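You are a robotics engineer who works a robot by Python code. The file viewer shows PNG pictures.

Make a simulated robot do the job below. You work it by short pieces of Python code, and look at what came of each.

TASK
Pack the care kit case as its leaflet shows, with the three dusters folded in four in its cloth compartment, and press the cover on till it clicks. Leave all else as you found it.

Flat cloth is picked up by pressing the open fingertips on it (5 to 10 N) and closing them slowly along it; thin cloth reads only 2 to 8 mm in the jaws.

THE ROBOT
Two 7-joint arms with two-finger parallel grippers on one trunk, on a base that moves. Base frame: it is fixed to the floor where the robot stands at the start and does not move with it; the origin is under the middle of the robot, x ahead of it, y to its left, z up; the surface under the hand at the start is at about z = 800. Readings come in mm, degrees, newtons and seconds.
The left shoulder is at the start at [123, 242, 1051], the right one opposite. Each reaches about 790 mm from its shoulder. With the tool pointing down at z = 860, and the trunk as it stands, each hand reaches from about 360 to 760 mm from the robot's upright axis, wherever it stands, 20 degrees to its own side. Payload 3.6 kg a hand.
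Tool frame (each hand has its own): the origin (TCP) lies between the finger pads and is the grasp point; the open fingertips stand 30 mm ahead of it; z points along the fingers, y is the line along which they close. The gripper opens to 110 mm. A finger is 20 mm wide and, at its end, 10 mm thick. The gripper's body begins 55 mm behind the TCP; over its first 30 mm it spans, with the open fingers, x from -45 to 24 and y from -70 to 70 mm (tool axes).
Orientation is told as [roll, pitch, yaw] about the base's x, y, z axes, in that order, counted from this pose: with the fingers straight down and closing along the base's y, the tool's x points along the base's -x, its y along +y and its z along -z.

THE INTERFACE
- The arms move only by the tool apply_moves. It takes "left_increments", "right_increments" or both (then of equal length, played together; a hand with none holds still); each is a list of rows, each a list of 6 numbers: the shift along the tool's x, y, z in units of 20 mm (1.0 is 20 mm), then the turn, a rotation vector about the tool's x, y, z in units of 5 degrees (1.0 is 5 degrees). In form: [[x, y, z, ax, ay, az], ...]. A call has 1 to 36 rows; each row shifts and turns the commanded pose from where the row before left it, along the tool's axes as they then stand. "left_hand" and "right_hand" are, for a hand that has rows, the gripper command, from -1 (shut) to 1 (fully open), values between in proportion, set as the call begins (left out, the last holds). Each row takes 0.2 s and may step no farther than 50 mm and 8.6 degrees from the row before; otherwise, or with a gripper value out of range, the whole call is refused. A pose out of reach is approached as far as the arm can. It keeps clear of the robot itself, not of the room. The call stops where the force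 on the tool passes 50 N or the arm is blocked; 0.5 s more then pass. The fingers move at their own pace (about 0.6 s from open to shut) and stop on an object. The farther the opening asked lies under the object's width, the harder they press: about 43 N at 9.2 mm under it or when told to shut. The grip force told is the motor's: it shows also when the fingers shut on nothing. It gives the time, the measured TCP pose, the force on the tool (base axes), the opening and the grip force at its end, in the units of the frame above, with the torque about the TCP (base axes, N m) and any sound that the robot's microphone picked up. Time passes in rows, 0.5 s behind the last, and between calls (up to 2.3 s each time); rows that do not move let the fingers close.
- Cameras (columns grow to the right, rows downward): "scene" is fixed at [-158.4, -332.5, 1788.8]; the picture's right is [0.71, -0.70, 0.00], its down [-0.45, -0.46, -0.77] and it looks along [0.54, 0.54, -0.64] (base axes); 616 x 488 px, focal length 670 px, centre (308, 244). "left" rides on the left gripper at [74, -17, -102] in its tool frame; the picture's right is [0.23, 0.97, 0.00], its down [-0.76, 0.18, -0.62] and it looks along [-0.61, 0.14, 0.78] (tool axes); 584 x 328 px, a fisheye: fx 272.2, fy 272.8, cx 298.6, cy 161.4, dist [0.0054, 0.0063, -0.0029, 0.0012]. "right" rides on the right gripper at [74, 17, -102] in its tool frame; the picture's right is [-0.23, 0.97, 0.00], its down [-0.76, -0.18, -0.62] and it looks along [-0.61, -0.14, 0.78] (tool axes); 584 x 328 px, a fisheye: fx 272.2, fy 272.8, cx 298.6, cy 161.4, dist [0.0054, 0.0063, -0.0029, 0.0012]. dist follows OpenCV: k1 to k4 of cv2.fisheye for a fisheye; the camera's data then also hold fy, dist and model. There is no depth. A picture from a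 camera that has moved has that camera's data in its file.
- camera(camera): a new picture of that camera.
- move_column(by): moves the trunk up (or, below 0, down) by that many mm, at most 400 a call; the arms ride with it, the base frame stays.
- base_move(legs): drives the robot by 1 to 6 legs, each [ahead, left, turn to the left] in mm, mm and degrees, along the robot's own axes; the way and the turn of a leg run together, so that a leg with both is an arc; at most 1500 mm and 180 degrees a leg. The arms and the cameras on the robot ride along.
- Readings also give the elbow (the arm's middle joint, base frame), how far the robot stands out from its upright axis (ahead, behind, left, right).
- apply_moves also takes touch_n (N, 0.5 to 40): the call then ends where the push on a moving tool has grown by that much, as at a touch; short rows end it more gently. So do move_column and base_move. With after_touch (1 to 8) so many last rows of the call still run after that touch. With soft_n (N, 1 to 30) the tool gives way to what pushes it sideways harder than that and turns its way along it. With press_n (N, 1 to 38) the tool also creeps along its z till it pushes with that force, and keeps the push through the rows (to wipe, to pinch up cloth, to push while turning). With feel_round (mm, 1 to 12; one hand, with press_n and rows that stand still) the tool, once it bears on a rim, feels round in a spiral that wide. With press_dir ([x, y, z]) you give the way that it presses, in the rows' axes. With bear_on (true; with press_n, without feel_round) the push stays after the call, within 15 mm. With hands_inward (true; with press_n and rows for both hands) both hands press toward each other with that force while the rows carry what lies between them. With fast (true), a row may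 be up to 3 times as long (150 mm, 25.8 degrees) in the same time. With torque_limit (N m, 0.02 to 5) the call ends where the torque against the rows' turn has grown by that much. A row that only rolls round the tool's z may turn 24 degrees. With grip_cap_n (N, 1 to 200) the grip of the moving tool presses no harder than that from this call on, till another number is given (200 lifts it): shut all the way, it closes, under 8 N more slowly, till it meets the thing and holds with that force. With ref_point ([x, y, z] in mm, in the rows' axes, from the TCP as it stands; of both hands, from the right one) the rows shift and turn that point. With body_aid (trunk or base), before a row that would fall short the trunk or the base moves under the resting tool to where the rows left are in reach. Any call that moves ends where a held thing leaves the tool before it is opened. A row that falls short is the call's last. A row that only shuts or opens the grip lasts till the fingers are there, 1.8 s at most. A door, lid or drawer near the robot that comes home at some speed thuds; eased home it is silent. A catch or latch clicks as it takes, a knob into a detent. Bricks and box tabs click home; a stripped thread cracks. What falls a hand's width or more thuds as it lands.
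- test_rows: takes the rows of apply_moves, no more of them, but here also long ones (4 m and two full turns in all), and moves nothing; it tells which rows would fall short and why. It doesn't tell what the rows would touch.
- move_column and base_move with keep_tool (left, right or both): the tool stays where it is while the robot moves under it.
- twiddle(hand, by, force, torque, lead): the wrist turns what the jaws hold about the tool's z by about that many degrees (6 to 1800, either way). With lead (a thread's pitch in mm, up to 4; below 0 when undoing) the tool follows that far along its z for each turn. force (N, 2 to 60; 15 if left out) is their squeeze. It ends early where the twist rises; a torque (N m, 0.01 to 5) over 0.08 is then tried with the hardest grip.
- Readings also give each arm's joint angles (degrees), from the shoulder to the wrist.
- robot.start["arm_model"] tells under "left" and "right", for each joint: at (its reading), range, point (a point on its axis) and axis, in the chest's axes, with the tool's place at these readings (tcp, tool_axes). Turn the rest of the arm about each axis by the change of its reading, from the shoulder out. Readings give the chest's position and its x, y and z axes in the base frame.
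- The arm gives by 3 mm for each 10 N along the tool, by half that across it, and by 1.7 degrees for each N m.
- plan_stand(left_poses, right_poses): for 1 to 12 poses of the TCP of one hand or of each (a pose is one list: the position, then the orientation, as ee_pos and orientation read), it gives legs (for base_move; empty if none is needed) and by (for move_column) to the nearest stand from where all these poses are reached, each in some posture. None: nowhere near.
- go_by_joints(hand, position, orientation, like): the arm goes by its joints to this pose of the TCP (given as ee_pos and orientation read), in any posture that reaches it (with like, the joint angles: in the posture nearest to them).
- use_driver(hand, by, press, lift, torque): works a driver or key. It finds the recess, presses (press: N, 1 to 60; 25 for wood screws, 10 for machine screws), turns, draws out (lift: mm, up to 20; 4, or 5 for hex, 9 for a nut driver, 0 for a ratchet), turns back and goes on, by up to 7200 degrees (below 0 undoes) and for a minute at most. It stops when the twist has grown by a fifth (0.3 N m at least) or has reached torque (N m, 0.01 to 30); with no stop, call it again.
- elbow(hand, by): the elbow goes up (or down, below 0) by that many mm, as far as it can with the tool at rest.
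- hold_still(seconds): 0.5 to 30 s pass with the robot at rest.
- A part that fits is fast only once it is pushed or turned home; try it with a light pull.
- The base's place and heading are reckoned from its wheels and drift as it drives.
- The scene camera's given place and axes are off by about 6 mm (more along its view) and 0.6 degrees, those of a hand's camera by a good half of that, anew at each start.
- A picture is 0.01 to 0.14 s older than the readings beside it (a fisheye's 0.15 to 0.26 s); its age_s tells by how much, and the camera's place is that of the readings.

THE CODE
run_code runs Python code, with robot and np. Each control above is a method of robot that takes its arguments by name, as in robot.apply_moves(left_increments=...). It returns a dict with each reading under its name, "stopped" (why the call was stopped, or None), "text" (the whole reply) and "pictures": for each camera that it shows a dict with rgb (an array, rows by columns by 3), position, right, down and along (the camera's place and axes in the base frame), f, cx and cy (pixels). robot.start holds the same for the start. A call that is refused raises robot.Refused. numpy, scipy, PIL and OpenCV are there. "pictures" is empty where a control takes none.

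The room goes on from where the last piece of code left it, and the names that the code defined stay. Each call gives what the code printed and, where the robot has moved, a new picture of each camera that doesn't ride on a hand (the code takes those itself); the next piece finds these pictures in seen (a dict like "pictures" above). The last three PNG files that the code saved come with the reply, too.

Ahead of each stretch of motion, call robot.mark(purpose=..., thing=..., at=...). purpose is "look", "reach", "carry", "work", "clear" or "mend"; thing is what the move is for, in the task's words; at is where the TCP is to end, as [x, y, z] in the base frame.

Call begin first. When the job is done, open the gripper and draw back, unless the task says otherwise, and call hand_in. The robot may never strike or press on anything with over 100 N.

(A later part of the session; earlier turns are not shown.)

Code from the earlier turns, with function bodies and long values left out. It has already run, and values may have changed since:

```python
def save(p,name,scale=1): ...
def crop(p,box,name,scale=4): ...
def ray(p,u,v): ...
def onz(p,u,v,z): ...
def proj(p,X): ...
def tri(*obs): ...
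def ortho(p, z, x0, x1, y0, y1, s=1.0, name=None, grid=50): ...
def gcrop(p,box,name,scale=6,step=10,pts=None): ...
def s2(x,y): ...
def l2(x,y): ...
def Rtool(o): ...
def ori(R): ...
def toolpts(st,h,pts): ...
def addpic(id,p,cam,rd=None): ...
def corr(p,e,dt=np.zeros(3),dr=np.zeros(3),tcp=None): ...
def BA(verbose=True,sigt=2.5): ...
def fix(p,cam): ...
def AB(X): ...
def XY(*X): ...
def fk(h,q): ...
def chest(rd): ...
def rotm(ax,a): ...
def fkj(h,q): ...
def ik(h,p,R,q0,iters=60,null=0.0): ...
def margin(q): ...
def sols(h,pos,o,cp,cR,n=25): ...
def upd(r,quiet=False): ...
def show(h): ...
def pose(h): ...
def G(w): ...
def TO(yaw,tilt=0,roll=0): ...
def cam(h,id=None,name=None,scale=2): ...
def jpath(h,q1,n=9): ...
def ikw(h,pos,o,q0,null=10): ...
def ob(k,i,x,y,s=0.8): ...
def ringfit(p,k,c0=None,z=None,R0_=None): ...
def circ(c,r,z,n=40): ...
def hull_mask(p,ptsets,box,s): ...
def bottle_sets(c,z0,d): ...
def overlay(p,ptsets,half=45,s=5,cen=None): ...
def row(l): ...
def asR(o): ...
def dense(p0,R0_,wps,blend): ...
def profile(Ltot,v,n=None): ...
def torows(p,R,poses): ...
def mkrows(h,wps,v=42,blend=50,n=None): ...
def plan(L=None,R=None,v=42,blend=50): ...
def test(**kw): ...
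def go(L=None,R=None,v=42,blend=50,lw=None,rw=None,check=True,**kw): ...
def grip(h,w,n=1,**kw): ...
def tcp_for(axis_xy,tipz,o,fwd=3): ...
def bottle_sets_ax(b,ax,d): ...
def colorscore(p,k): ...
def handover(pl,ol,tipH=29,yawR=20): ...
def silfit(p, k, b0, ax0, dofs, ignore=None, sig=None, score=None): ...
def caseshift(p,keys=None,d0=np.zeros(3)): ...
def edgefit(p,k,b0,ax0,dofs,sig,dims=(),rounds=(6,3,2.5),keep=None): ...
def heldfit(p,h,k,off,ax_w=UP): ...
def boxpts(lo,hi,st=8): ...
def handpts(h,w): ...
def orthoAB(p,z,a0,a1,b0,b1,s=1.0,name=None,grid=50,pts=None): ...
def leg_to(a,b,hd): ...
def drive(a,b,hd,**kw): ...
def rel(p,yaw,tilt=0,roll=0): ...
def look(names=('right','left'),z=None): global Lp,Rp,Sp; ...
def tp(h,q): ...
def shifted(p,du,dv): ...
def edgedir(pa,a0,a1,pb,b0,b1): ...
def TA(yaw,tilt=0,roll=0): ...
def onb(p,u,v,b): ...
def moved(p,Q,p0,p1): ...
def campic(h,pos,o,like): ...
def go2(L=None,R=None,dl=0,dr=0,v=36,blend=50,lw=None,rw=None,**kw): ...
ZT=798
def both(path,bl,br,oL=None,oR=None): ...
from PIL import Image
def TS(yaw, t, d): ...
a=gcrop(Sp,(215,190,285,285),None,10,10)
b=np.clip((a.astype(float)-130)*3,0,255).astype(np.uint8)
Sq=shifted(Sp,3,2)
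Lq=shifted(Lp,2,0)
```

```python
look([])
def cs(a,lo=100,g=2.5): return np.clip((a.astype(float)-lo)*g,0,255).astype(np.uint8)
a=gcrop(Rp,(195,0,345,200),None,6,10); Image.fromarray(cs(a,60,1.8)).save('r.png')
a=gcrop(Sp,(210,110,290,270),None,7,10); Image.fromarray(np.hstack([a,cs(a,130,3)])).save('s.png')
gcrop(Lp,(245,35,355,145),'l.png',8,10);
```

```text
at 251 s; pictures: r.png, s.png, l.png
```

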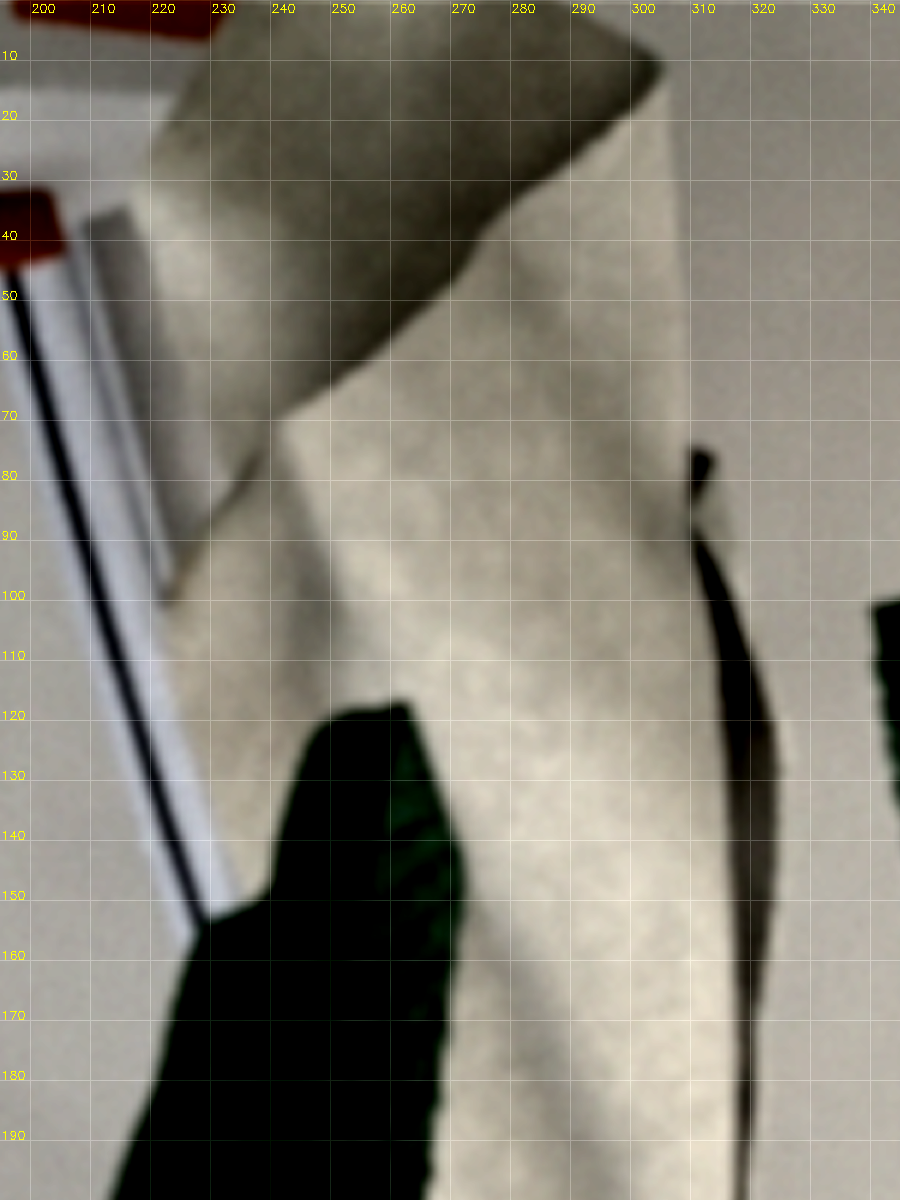

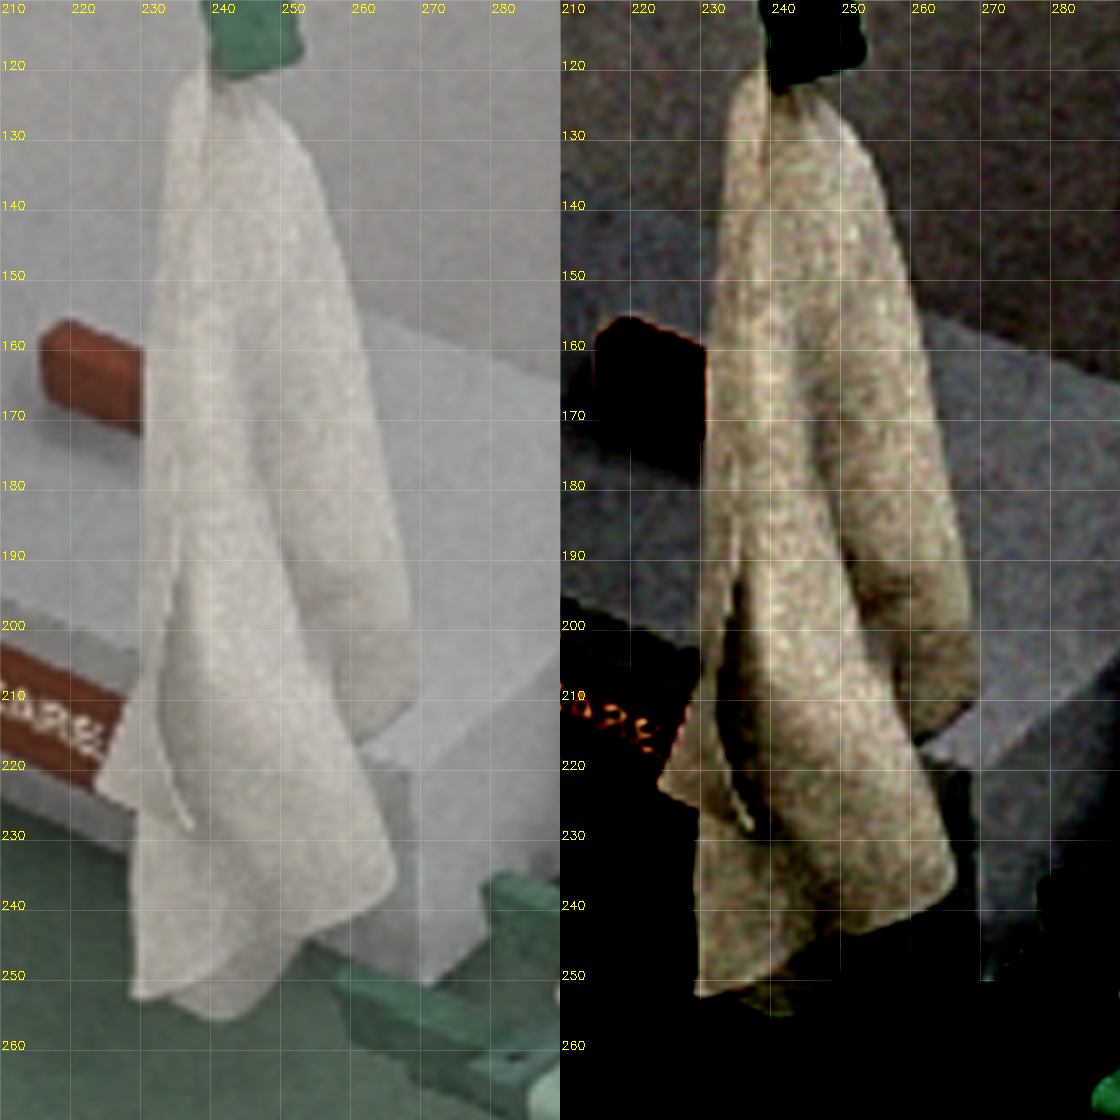

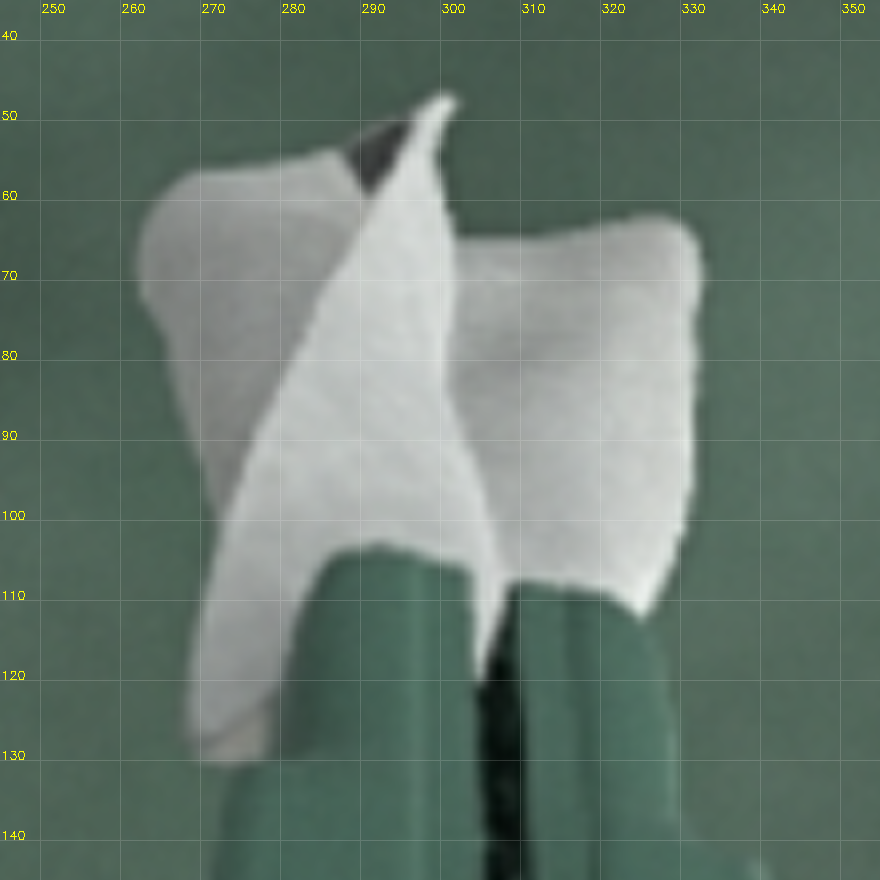

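```python
Sq=shifted(Sp,3,2); Lq=shifted(Lp,2,0)
print(np.round(proj(Sq,tp('right',[[10,20,30],[-10,20,30],[10,30,30],[-10,30,30],[10,-20,30],[-10,-20,30],[-10,-30,30]])),1))
print(np.round(proj(Rp,tp('right',[[10,20,30],[-10,20,30],[10,-20,30],[-10,-20,30]])),1))
print(np.round(proj(Lq,tp('right',[[10,20,30],[-10,20,30],[-10,30,30],[10,-20,30],[-10,-20,30],[-10,-30,30]]))*2,1))
pin=tp('left',[[0,0,30]])[0]; print(AB(pin))
for n,obs in [('C2',[(Sq,269,209),(Rp,222,101),(Lq,301,47)]),('C2 sr',[(Sq,269,209),(Rp,222,101)]),('C1',[(Sq,237,228.5),(Rp,310.5,88)]),('P2',[(Sq,224,222),(Rp,312,75)]),('F',[(Sq,266,235),(Rp,241,69),(Lq,331,64)]),('P3',[(Sq,229,252),(Rp,306,11)]),('G',[(Rp,217,29),(Lq,287,54)]),('G2',[(Rp,209,38),(Lq,263,66)])]:
    X,e=tri(*obs); print(n,AB(X),np.round(e,1),'d',round(np.linalg.norm(X-pin)),'L',np.round(proj(Lq,X)),'S',np.round(proj(Sq,X)))
```

```text
[[263.2 259.3]
 [260.6 249.8]
 [259.  262. ]
 [256.4 252.4]
 [279.4 248.9]
 [277.  239.4]
 [281.  236.9]]
[[341.2 100.5]
 [346.5 132.4]
 [266.4 116.1]
 [276.8 146. ]]
[[784.8 201.7]
 [786.6 210.9]
 [790.3 224.6]
 [768.9 147.6]
 [770.  154.2]
 [765.5 139.5]]
[ 575.9  381.8 1225.9]
C2 [ 605.6  372.3 1008.9] [4.1 6.9 7. ] d 219 L [299.  52.] S [270. 211.]
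C2 sr [ 606.4  378.8 1008.1] [3.8 3.8] d 220 L [294.  54.] S [267. 210.]
C1 [ 520.5  386.  1013.5] [1.7 1.7] d 220 L [324. 112.] S [236. 229.]
P2 [ 526.1  424.5 1007.4] [3.2 3.2] d 228 L [297. 121.] S [223. 223.]
F [563.9 348.3 983.7] [3.6 4.2 5.5] d 245 L [330.  68.] S [267. 236.]
P3 [515.2 409.5 946.2] [3.5 3.5] d 288 L [310. 111.] S [228. 254.]
G [604.4 395.6 936.9] [6.9 6.9] d 291 L [287.  58.] S [262. 236.]
G2 [620.5 430.3 939.5] [6.5 6.5] d 294 L [263.  62.] S [253. 225.]
at 251 s; pictures: none, as the robot has not moved
```

```python
for yaw in (-270,-255,-240):
    o=TA(yaw,0)
    path=[(XY(550,385,1255),TS(-270,13,-30)),(XY(500,489,1110),TS(yaw,0,-30))]+[(XY(a,488,ZT+30+h),o) for a,h in [(600,255),(555,195),(470,130),(375,85),(425,100),(475,92),(537,11)]]
    print(yaw); test(L=path)
test(R=[(XY(580,290,1020),TA(103,78)),(XY(573,350,1012),TA(103,78))])
```

```text
-270
27 rows: every row is in reach
-255
27 rows: every row is in reach
-240
27 rows: every row is in reach
7 rows: every row is in reach
at 251 s; pictures: scene
```

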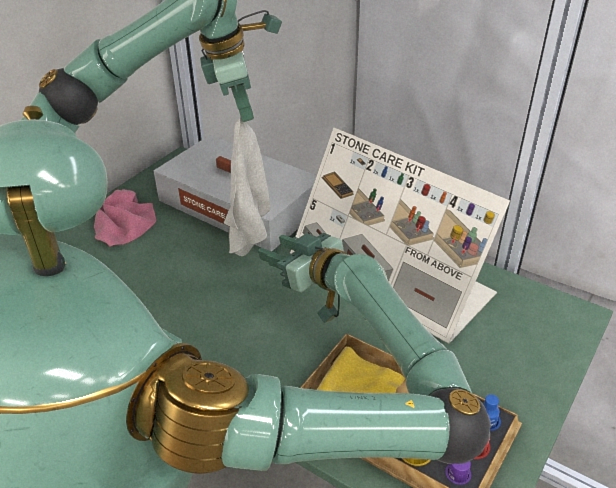

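```python
robot.mark(purpose='reach',thing='white duster',at=[float(x) for x in XY(565,345,1012)])
r=go(L=[(XY(545,393,1255),TS(-270,13,-65))],R=[(XY(570,272,1024),TA(100,78))],v=30)
upd(robot.hold_still(seconds=0.5))
look(['left','right'])
a=gcrop(Sp,(200,170,310,290),None,7,10); Image.fromarray(np.hstack([a,cs(a,100,2)])).save('s.png')
```

```text
t 253.6 stopped: None
  | left joints allow a turn about the tool's z of: [30.0, -350.0]
  | right joints allow a turn about the tool's z of: [230.0, -170.0]
left pos [465.6, 484.2, 1255.2] ori [-5.6, 12.0, 100.0] F [1.1, -0.6, -0.3] w 1.2 gf 42.7 
   q [120.6, 16.4, -64.8, 68.9, 159.4, -146.2, -150.1] elb [268.2, 679.9, 1271.2]
right pos [512.1, 370.0, 1023.8] ori [-0.9, -78.0, 111.4] F [0.3, -0.1, -0.1] w 39.9 gf 0.1 
   q [72.0, 29.7, -57.8, 75.3, 157.1, -79.3, -52.4] elb [360.0, 6.2, 1032.0]
t 254.5 stopped: None
at 255 s; pictures: scene, left.png, right.png, s.png
```

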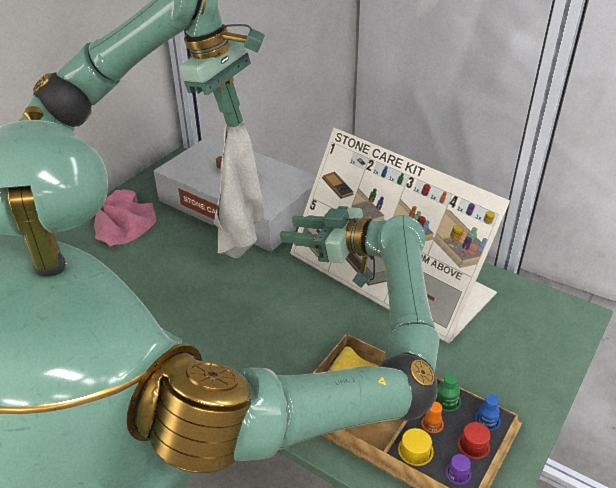

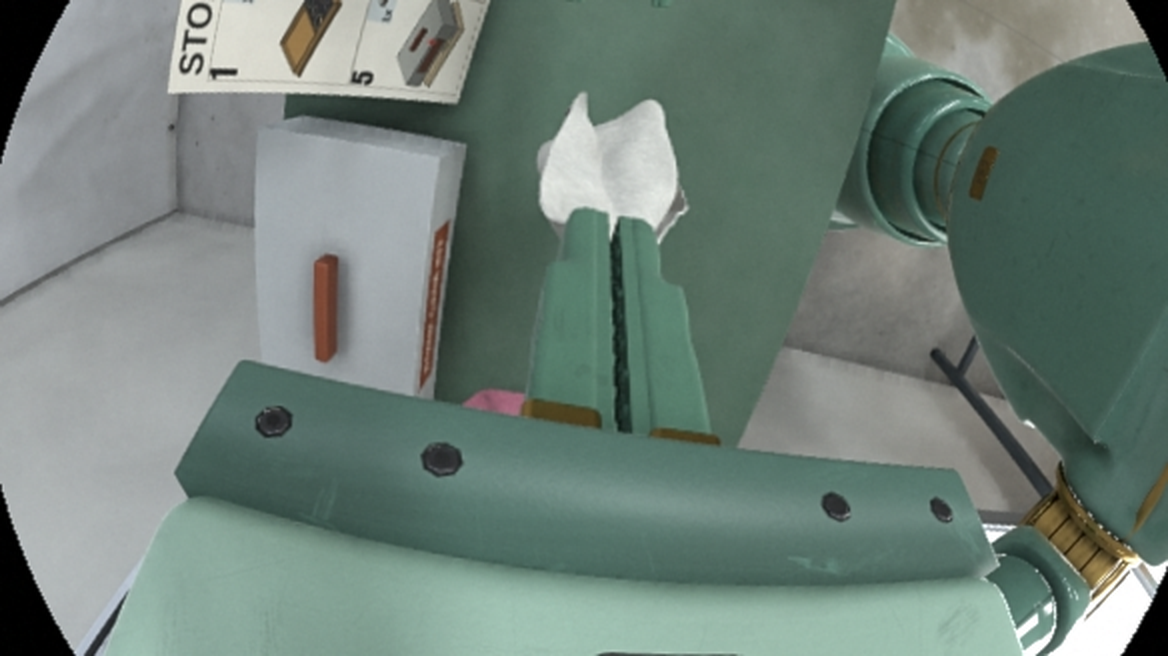

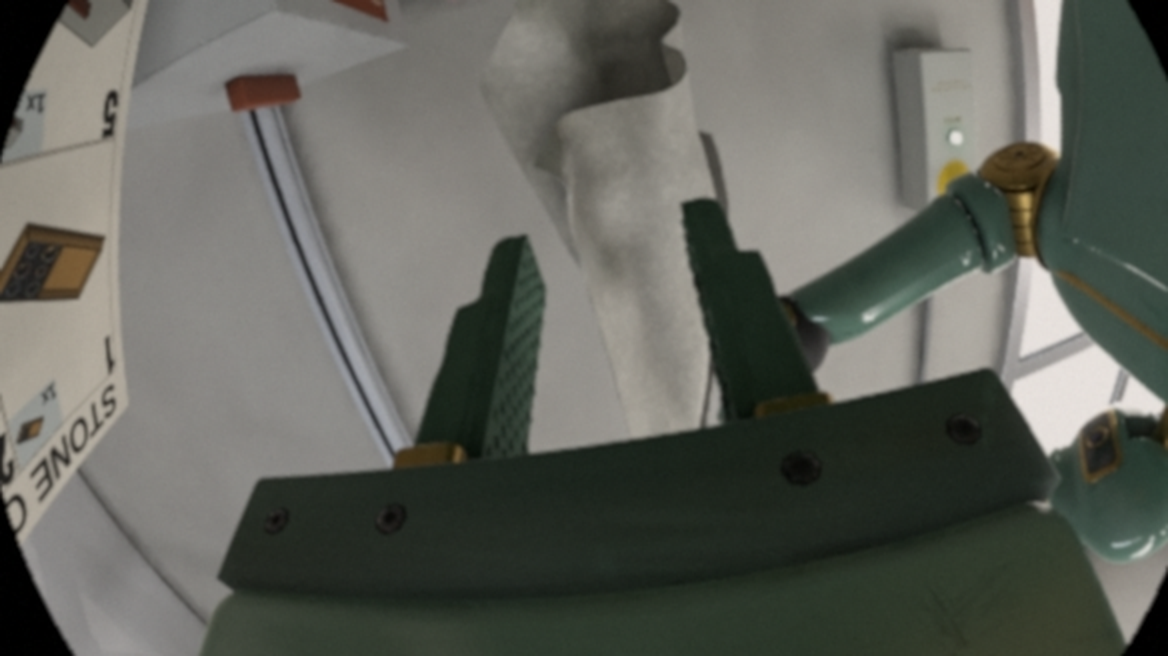

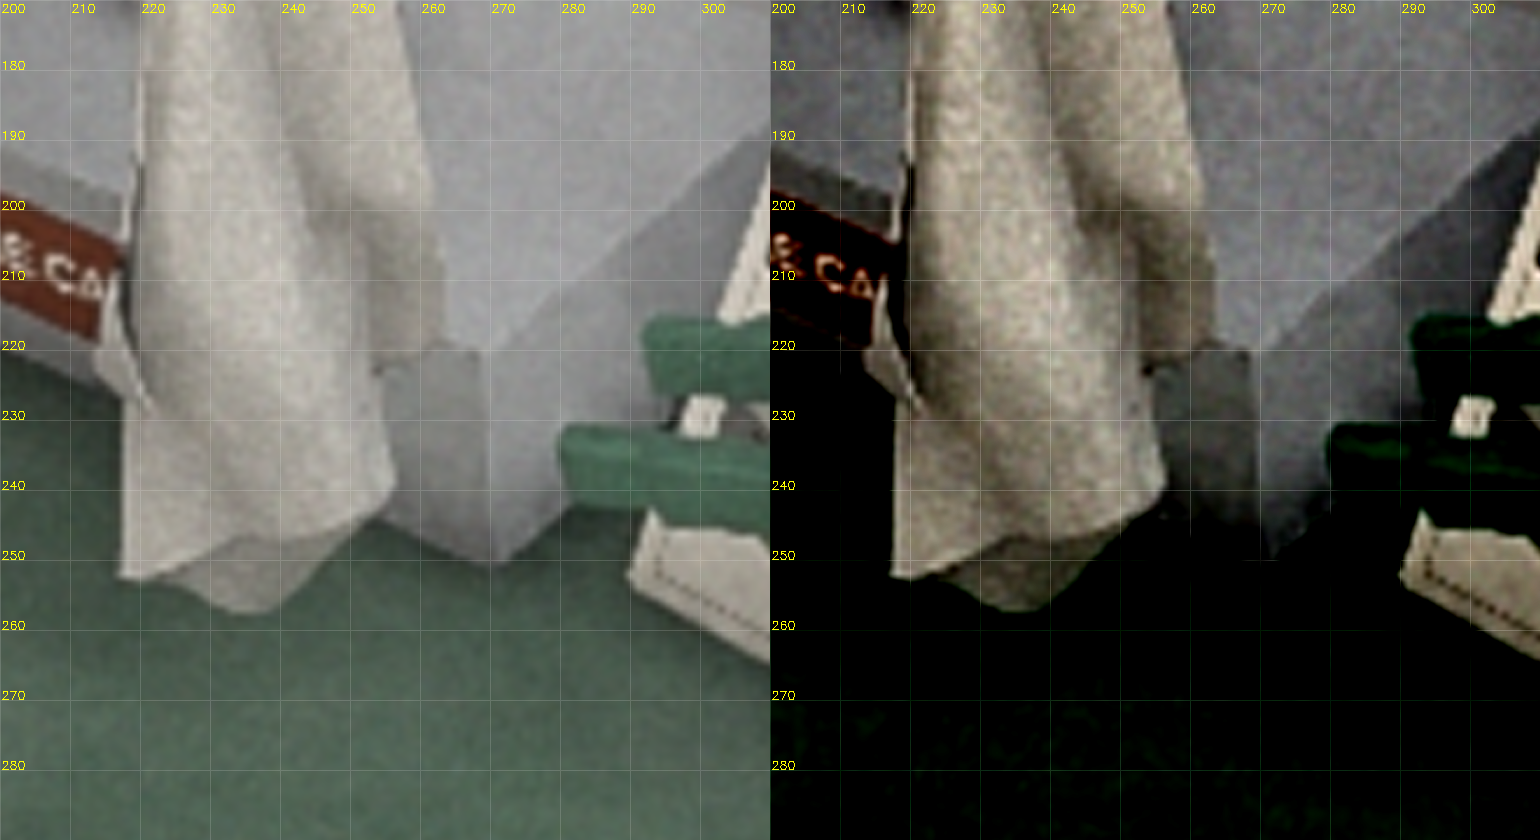

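```python
look([])
a=gcrop(Rp,(230,0,380,160),None,6,10); Image.fromarray(cs(a,70,2)).save('r.png')
gcrop(Lp,(255,0,355,130),'l.png',7,10);
print(np.round(proj(Sp,tp('right',[[10,20,30],[-10,20,30],[10,30,30],[-10,30,30],[10,-20,30],[-10,-20,30],[-10,-30,30]])),1))
Sq=shifted(Sp,3,0); Lq=shifted(Lp,2,0); Rq=shifted(Rp,-2,0)
pin=tp('left',[[0,0,30]])[0]; p,R=pose('right')
for n,obs in [('C2',[(Sq,263,219.5),(Rq,283,88),(Lq,292,46)]),('C2 sl',[(Sq,263,219.5),(Lq,292,46)]),('C2 sr',[(Sq,263,219.5),(Rq,283,88)]),('F',[(Sq,256,240),(Rq,281,60),(Lq,326,50)])]:
    X,e=tri(*obs); print(n,AB(X),np.round(e,1),'d',round(np.linalg.norm(X-pin)),'tool',np.round((X-p)@R),'R',np.round(proj(Rq,X)),'L',np.round(proj(Lq,X)))
```

```text
[[280.2 239.3]
 [277.7 230.5]
 [277.8 242.5]
 [275.3 233.6]
 [289.5 227. ]
 [287.2 218.3]
 [289.4 215.3]]
C2 [ 575.   359.8 1007.6] [4.4 5.5 8.8] d 221 tool [ -2. -20.  87.] R [276.  91.] L [297.  50.]
C2 sl [ 579.1  361.  1005.7] [6.1 6.1] d 224 tool [ -0. -24.  88.] R [270.  90.] L [294.  50.]
C2 sr [ 570.4  362.6 1008.1] [1.4 1.4] d 220 tool [ -3. -16.  90.] R [282.  90.] L [300.  53.]
F [548.9 355.7 983. ] [ 8.2 17.6 11.4] d 245 tool [22.  6. 92.] R [304.  50.] L [318.  51.]
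at 255 s; pictures: r.png, l.png
```

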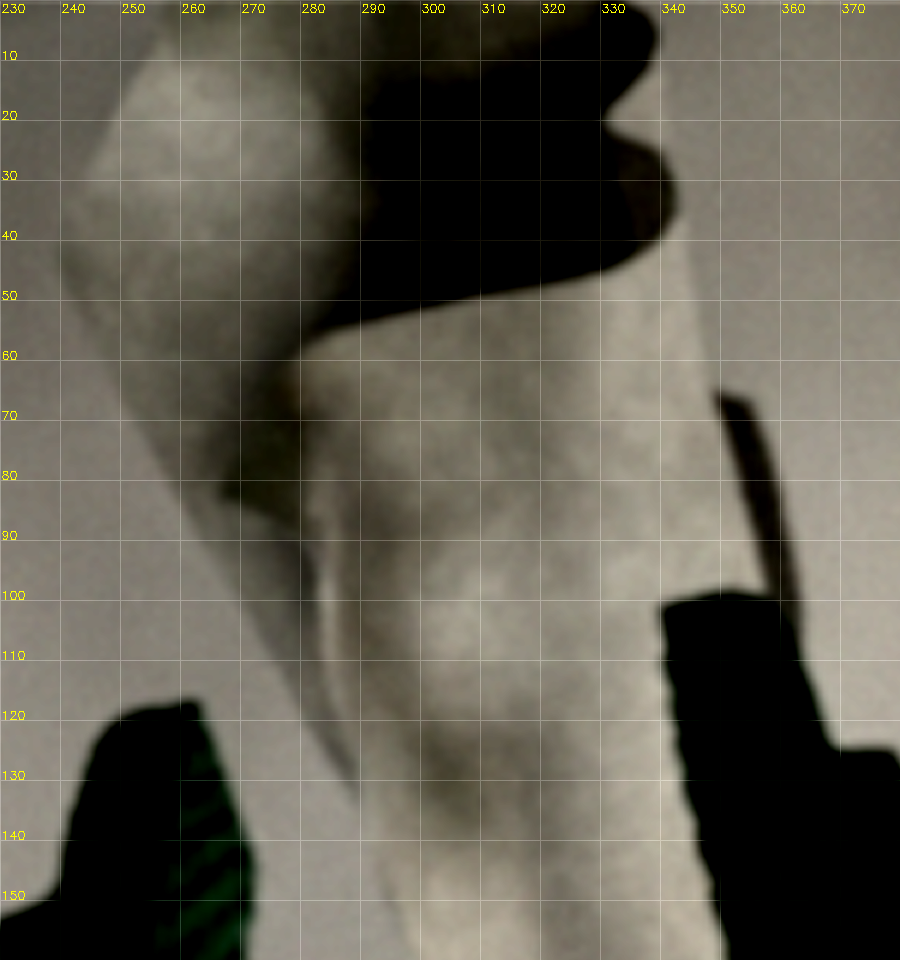

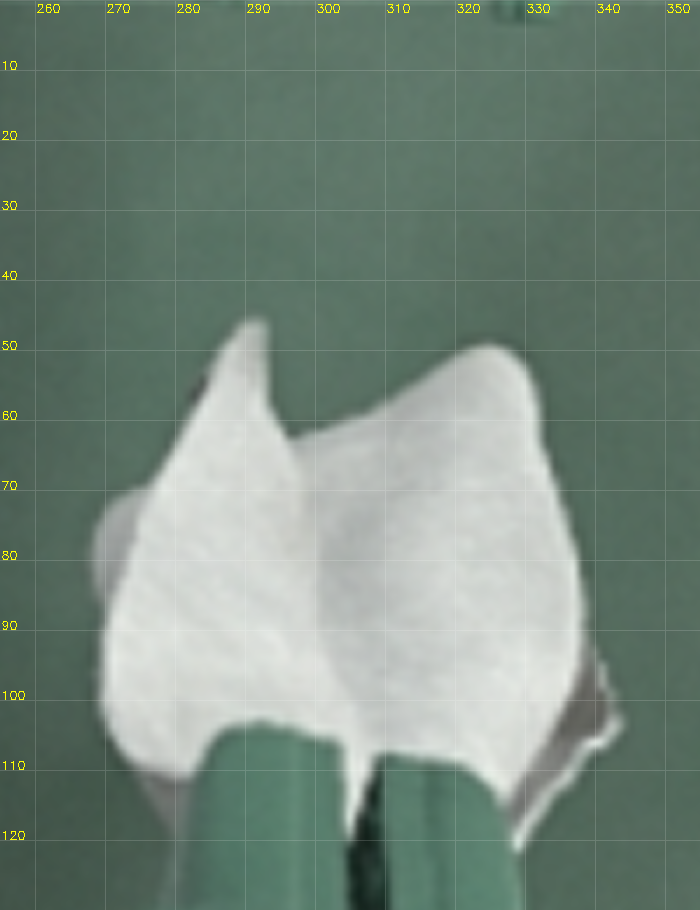

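```python
Lq=shifted(Lp,-5,-6)
for n,obs in [('tipfold',[(Sq,263,219.5),(Rq,283,88),(Lq,292,46)]),('corner?',[(Rq,266,82),(Lq,282,56)]),('valley',[(Rq,282,57),(Lq,297,62),(Sq,253,223)]),('F',[(Sq,256,240),(Rq,338,41),(Lq,326,50)]),('G',[(Rq,240,42),(Lq,268,76)])]:
    X,e=tri(*obs); print(n,AB(X),np.round(e,1),'d',round(np.linalg.norm(X-pin)),'tool',np.round((X-p)@R),'R',np.round(proj(Rq,X)),'L',np.round(proj(Lq,X)),'S',np.round(proj(Sq,X)))
print(np.round(proj(Lp,tp('right',[[-10,20,30],[-10,30,30],[-10,-20,30],[-10,-30,30],[10,20,30],[10,30,30]])),1))
```

```text
tipfold [ 571.1  362.4 1007.9] [1.  2.  1.3] d 220 tool [ -3. -17.  90.] R [281.  90.] L [293.  46.] S [263. 220.]
corner? [ 581.6  378.6 1001.7] [0.9 0.9] d 227 tool [  0. -30. 105.] R [265.  82.] L [283.  56.] S [260. 217.]
valley [564.  384.1 989.7] [3.9 2.7 5.2] d 237 tool [ 10. -14. 116.] R [282.  62.] L [295.  62.] S [252. 226.]
F [528.4 354.  985.1] [6.9 5.6 3.4] d 244 tool [19. 27. 94.] R [333.  47.] L [326.  48.] S [253. 243.]
G [597.  416.6 964.7] [2.2 2.2] d 267 tool [ 29. -52. 147.] R [238.  43.] L [269.  76.] S [251. 222.]
[[330.5   9.8]
 [338.8  10.6]
 [297.1   7.5]
 [288.8   7.2]
 [329.8   8.3]
 [337.6   9.1]]
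at 255 s; pictures: none, as the robot has not moved
```

```python
p,R=pose('right'); o=ori(R)
T=p+R@np.array([-24,-20,78.]); print(AB(T))
robot.mark(purpose='reach',thing='white duster',at=[float(x) for x in T])
r=go(R=[(p+R@np.array([-22,-19,30.]),o),(p+R@np.array([-24,-20,52.]),o)],v=20,rw=32,blend=20)
look([])
gcrop(Rp,(220,0,400,200),'r.png',5,20);
gcrop(Lp,(245,0,365,130),'l.png',7,10);
gcrop(Sp,(210,170,310,270),'s.png',8,10);
```

```text
[ 575.4  355.9 1031. ]
t 256.2 stopped: None
  | right joints allow a turn about the tool's z of: [230.0, -160.0]
right pos [511.6, 429.5, 1036.0] ori [-1.5, -78.0, 111.9] F [0.4, -0.1, -0.4] w 32.1 gf 0.0 
   q [69.9, 17.9, -48.7, 70.6, 144.8, -81.8, -44.8] elb [363.9, 66.0, 1015.9]
at 256 s; pictures: scene, r.png, l.png, s.png
```

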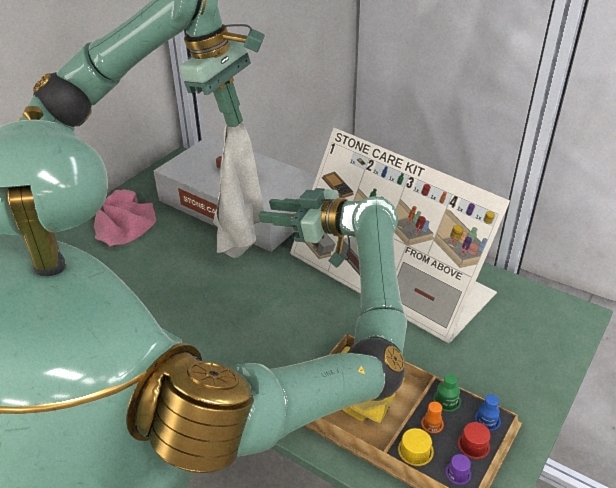

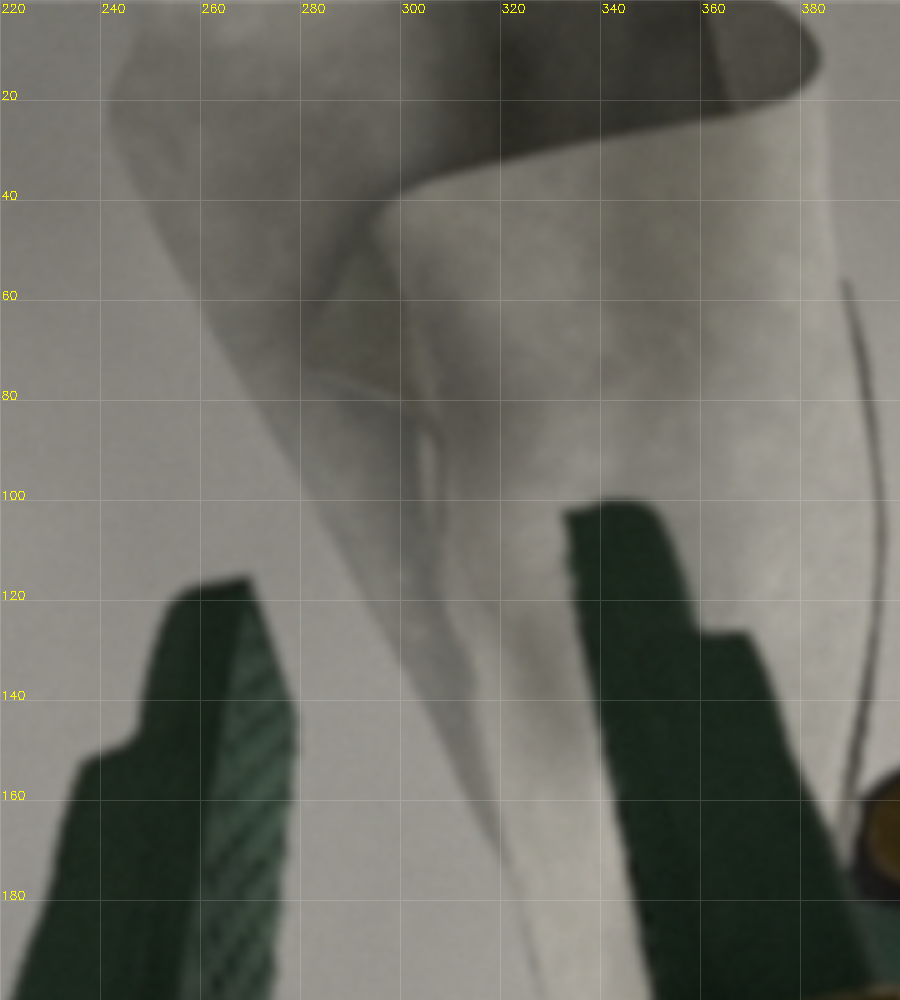

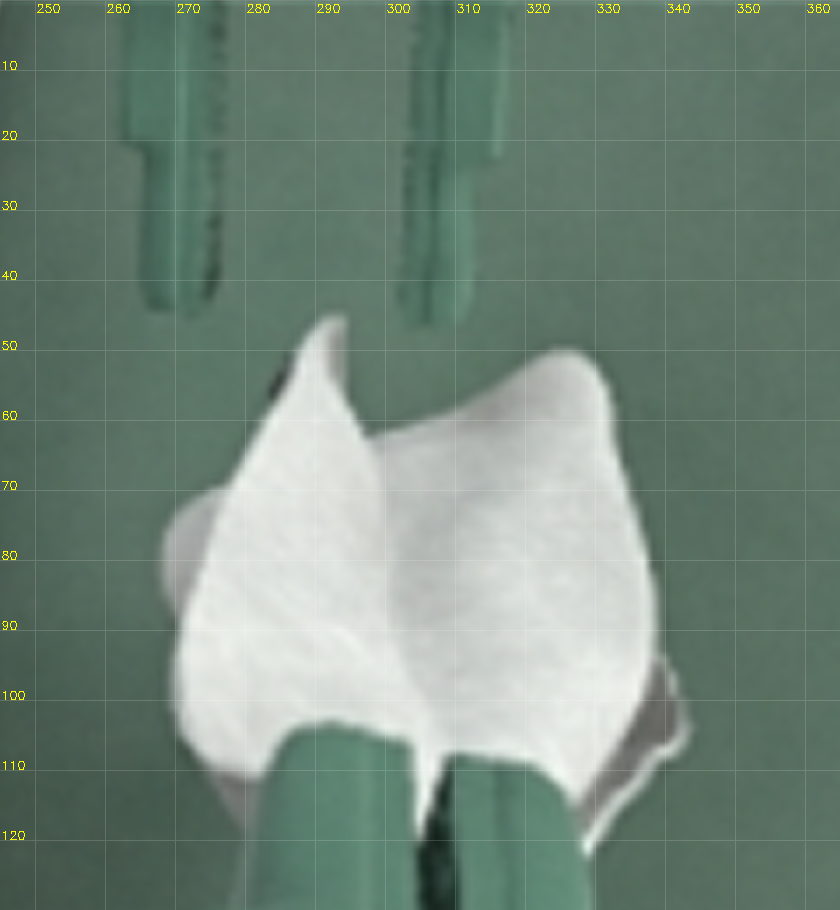

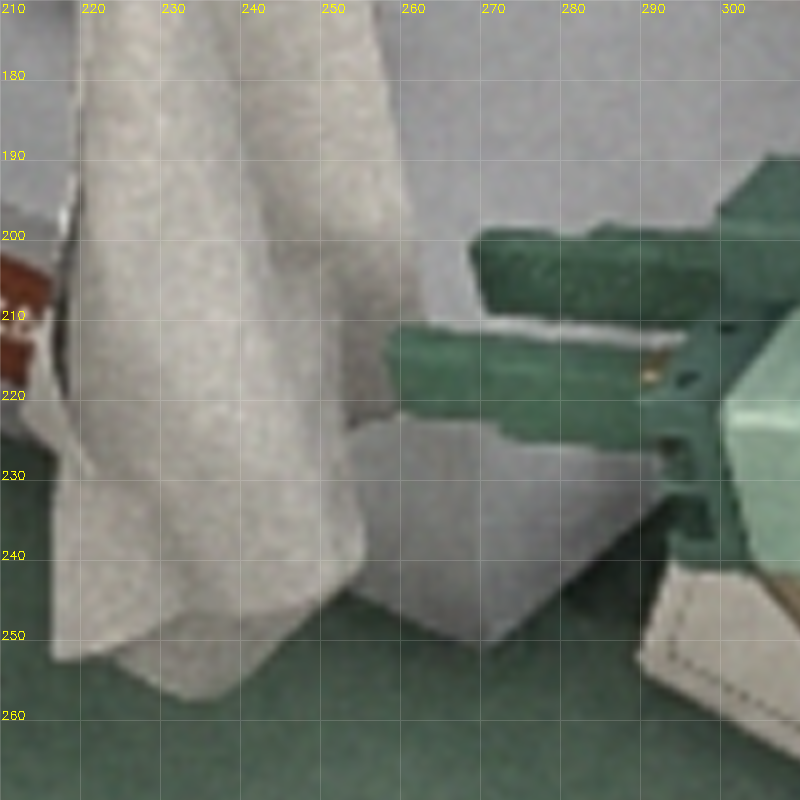

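```python
p,R=pose('right'); o=ori(R)
r=go(R=[(p+R@np.array([1,0,27.]),o)],v=14)
cam('left',name='l1.png')
r=grip('right',0,3)
look([])
gcrop(Rp,(220,0,400,200),'r.png',5,20);
gcrop(Sp,(200,160,310,280),'s.png',7,10);
```

```text
t 257.1 stopped: None
  | right joints allow a turn about the tool's z of: [230.0, -150.0]
right pos [502.8, 453.4, 1030.1] ori [-1.7, -78.0, 112.1] F [0.3, 0.0, -0.4] w 32.1 gf 0.0 
   q [69.4, 15.0, -49.3, 70.3, 141.8, -79.1, -45.3] elb [363.0, 81.8, 1012.0]
t 258.7 stopped: None
  | right joints allow a turn about the tool's z of: [230.0, -150.0]
right pos [502.6, 453.4, 1029.6] ori [-1.5, -78.0, 111.9] F [0.1, -0.1, -0.3] w 1.8 gf 42.8 
   q [69.3, 15.0, -49.3, 70.4, 141.8, -79.1, -45.3] elb [363.0, 81.8, 1012.0]
at 259 s; pictures: scene, l1.png, r.png, s.png
```

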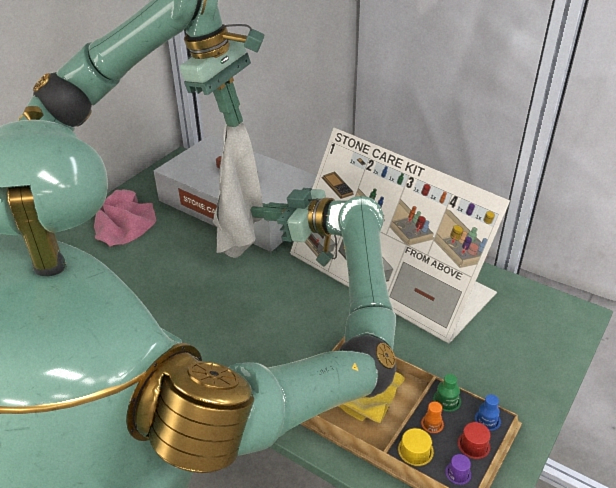

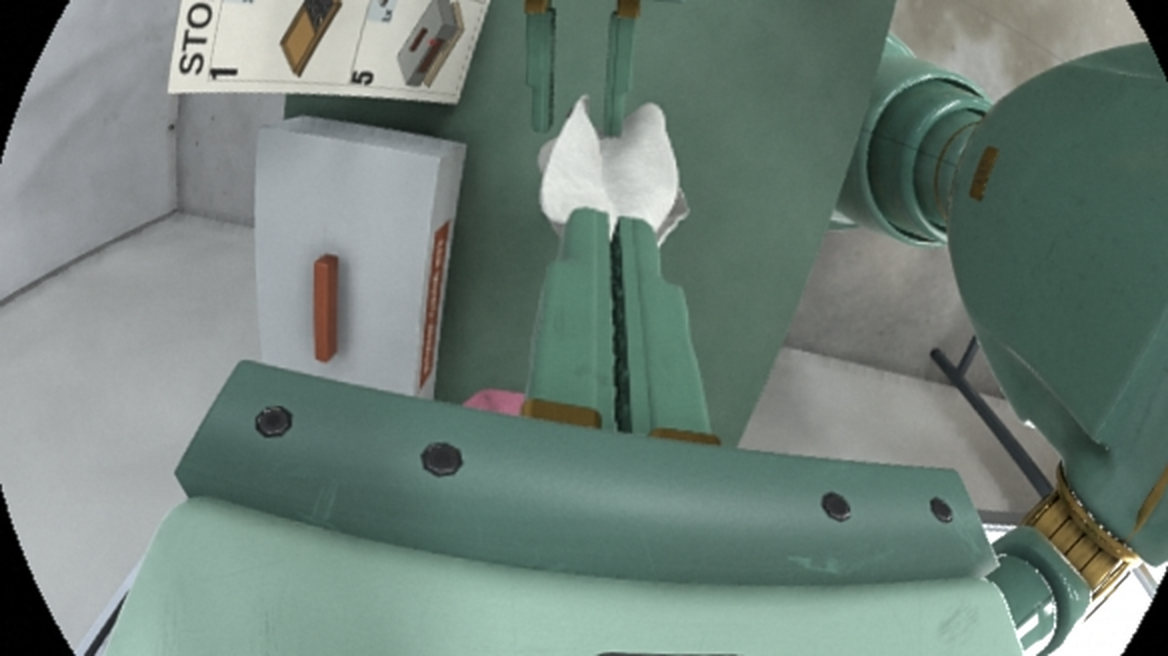

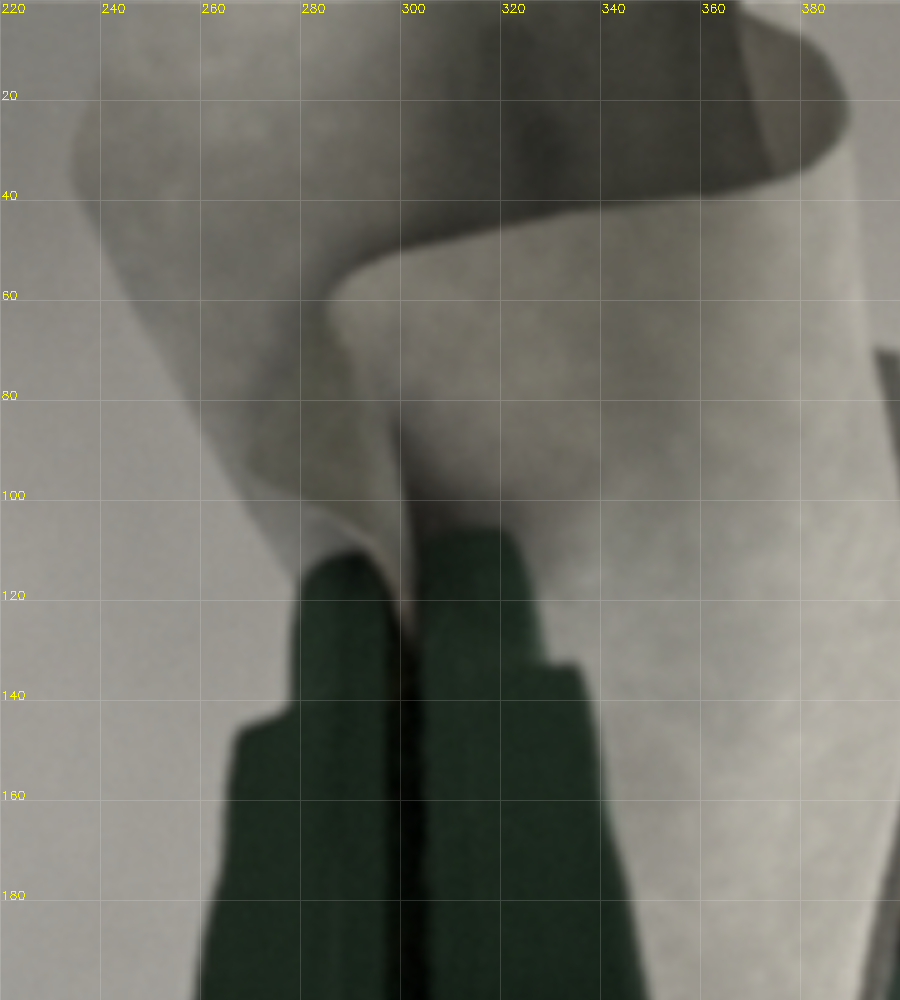

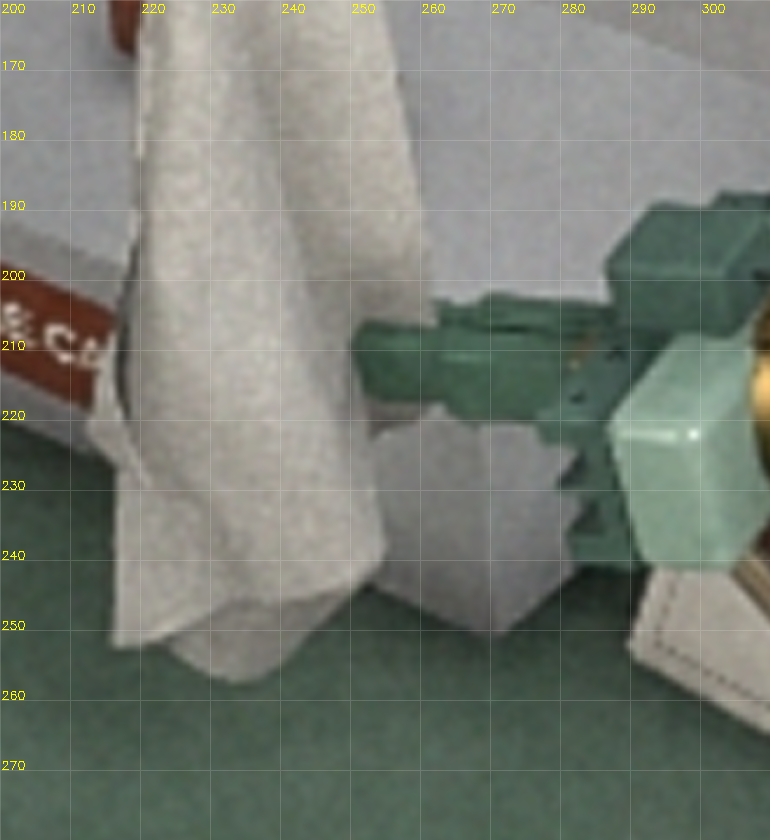

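```python
print(np.linalg.norm(tp('left',[[0,0,27]])-tp('right',[[-10,0,22]])))
oL2=TA(-270,0); oR=TA(90,0)
robot.mark(purpose='work',thing='white duster',at=[float(x) for x in XY(500,282,1110)])
r=go(L=[(XY(500,480,1110),oL2)],R=[(XY(500,282,1110),oR)],v=30)
look(['left','right'])
print(np.linalg.norm(tp('left',[[0,0,27]])-tp('right',[[-10,0,22]])))
gcrop(Sp,(150,150,350,370),'s.png',4,20);
```

```text
195.45076595155965
t 262.6 stopped: None
  | left joints allow a turn about the tool's z of: [30.0, -360.0]
  | right joints allow a turn about the tool's z of: [180.0, -230.0]
left pos [405.5, 561.5, 1110.5] ori [0.2, 0.3, 100.2] F [0.9, -4.7, 0.4] w 1.2 gf 42.6 
   q [108.6, 35.7, -74.0, 99.7, 155.4, -140.4, -148.7] elb [234.0, 772.0, 1200.9]
right pos [440.3, 368.7, 1111.0] ori [0.1, 0.2, 100.4] F [-0.6, 4.4, -1.0] w 1.8 gf 42.4 
   q [120.9, 15.4, -90.5, 87.3, 149.8, -118.3, 22.3] elb [376.9, 89.0, 1261.9]
185.93151104126227
at 264 s; pictures: scene, left.png, right.png, s.png
```

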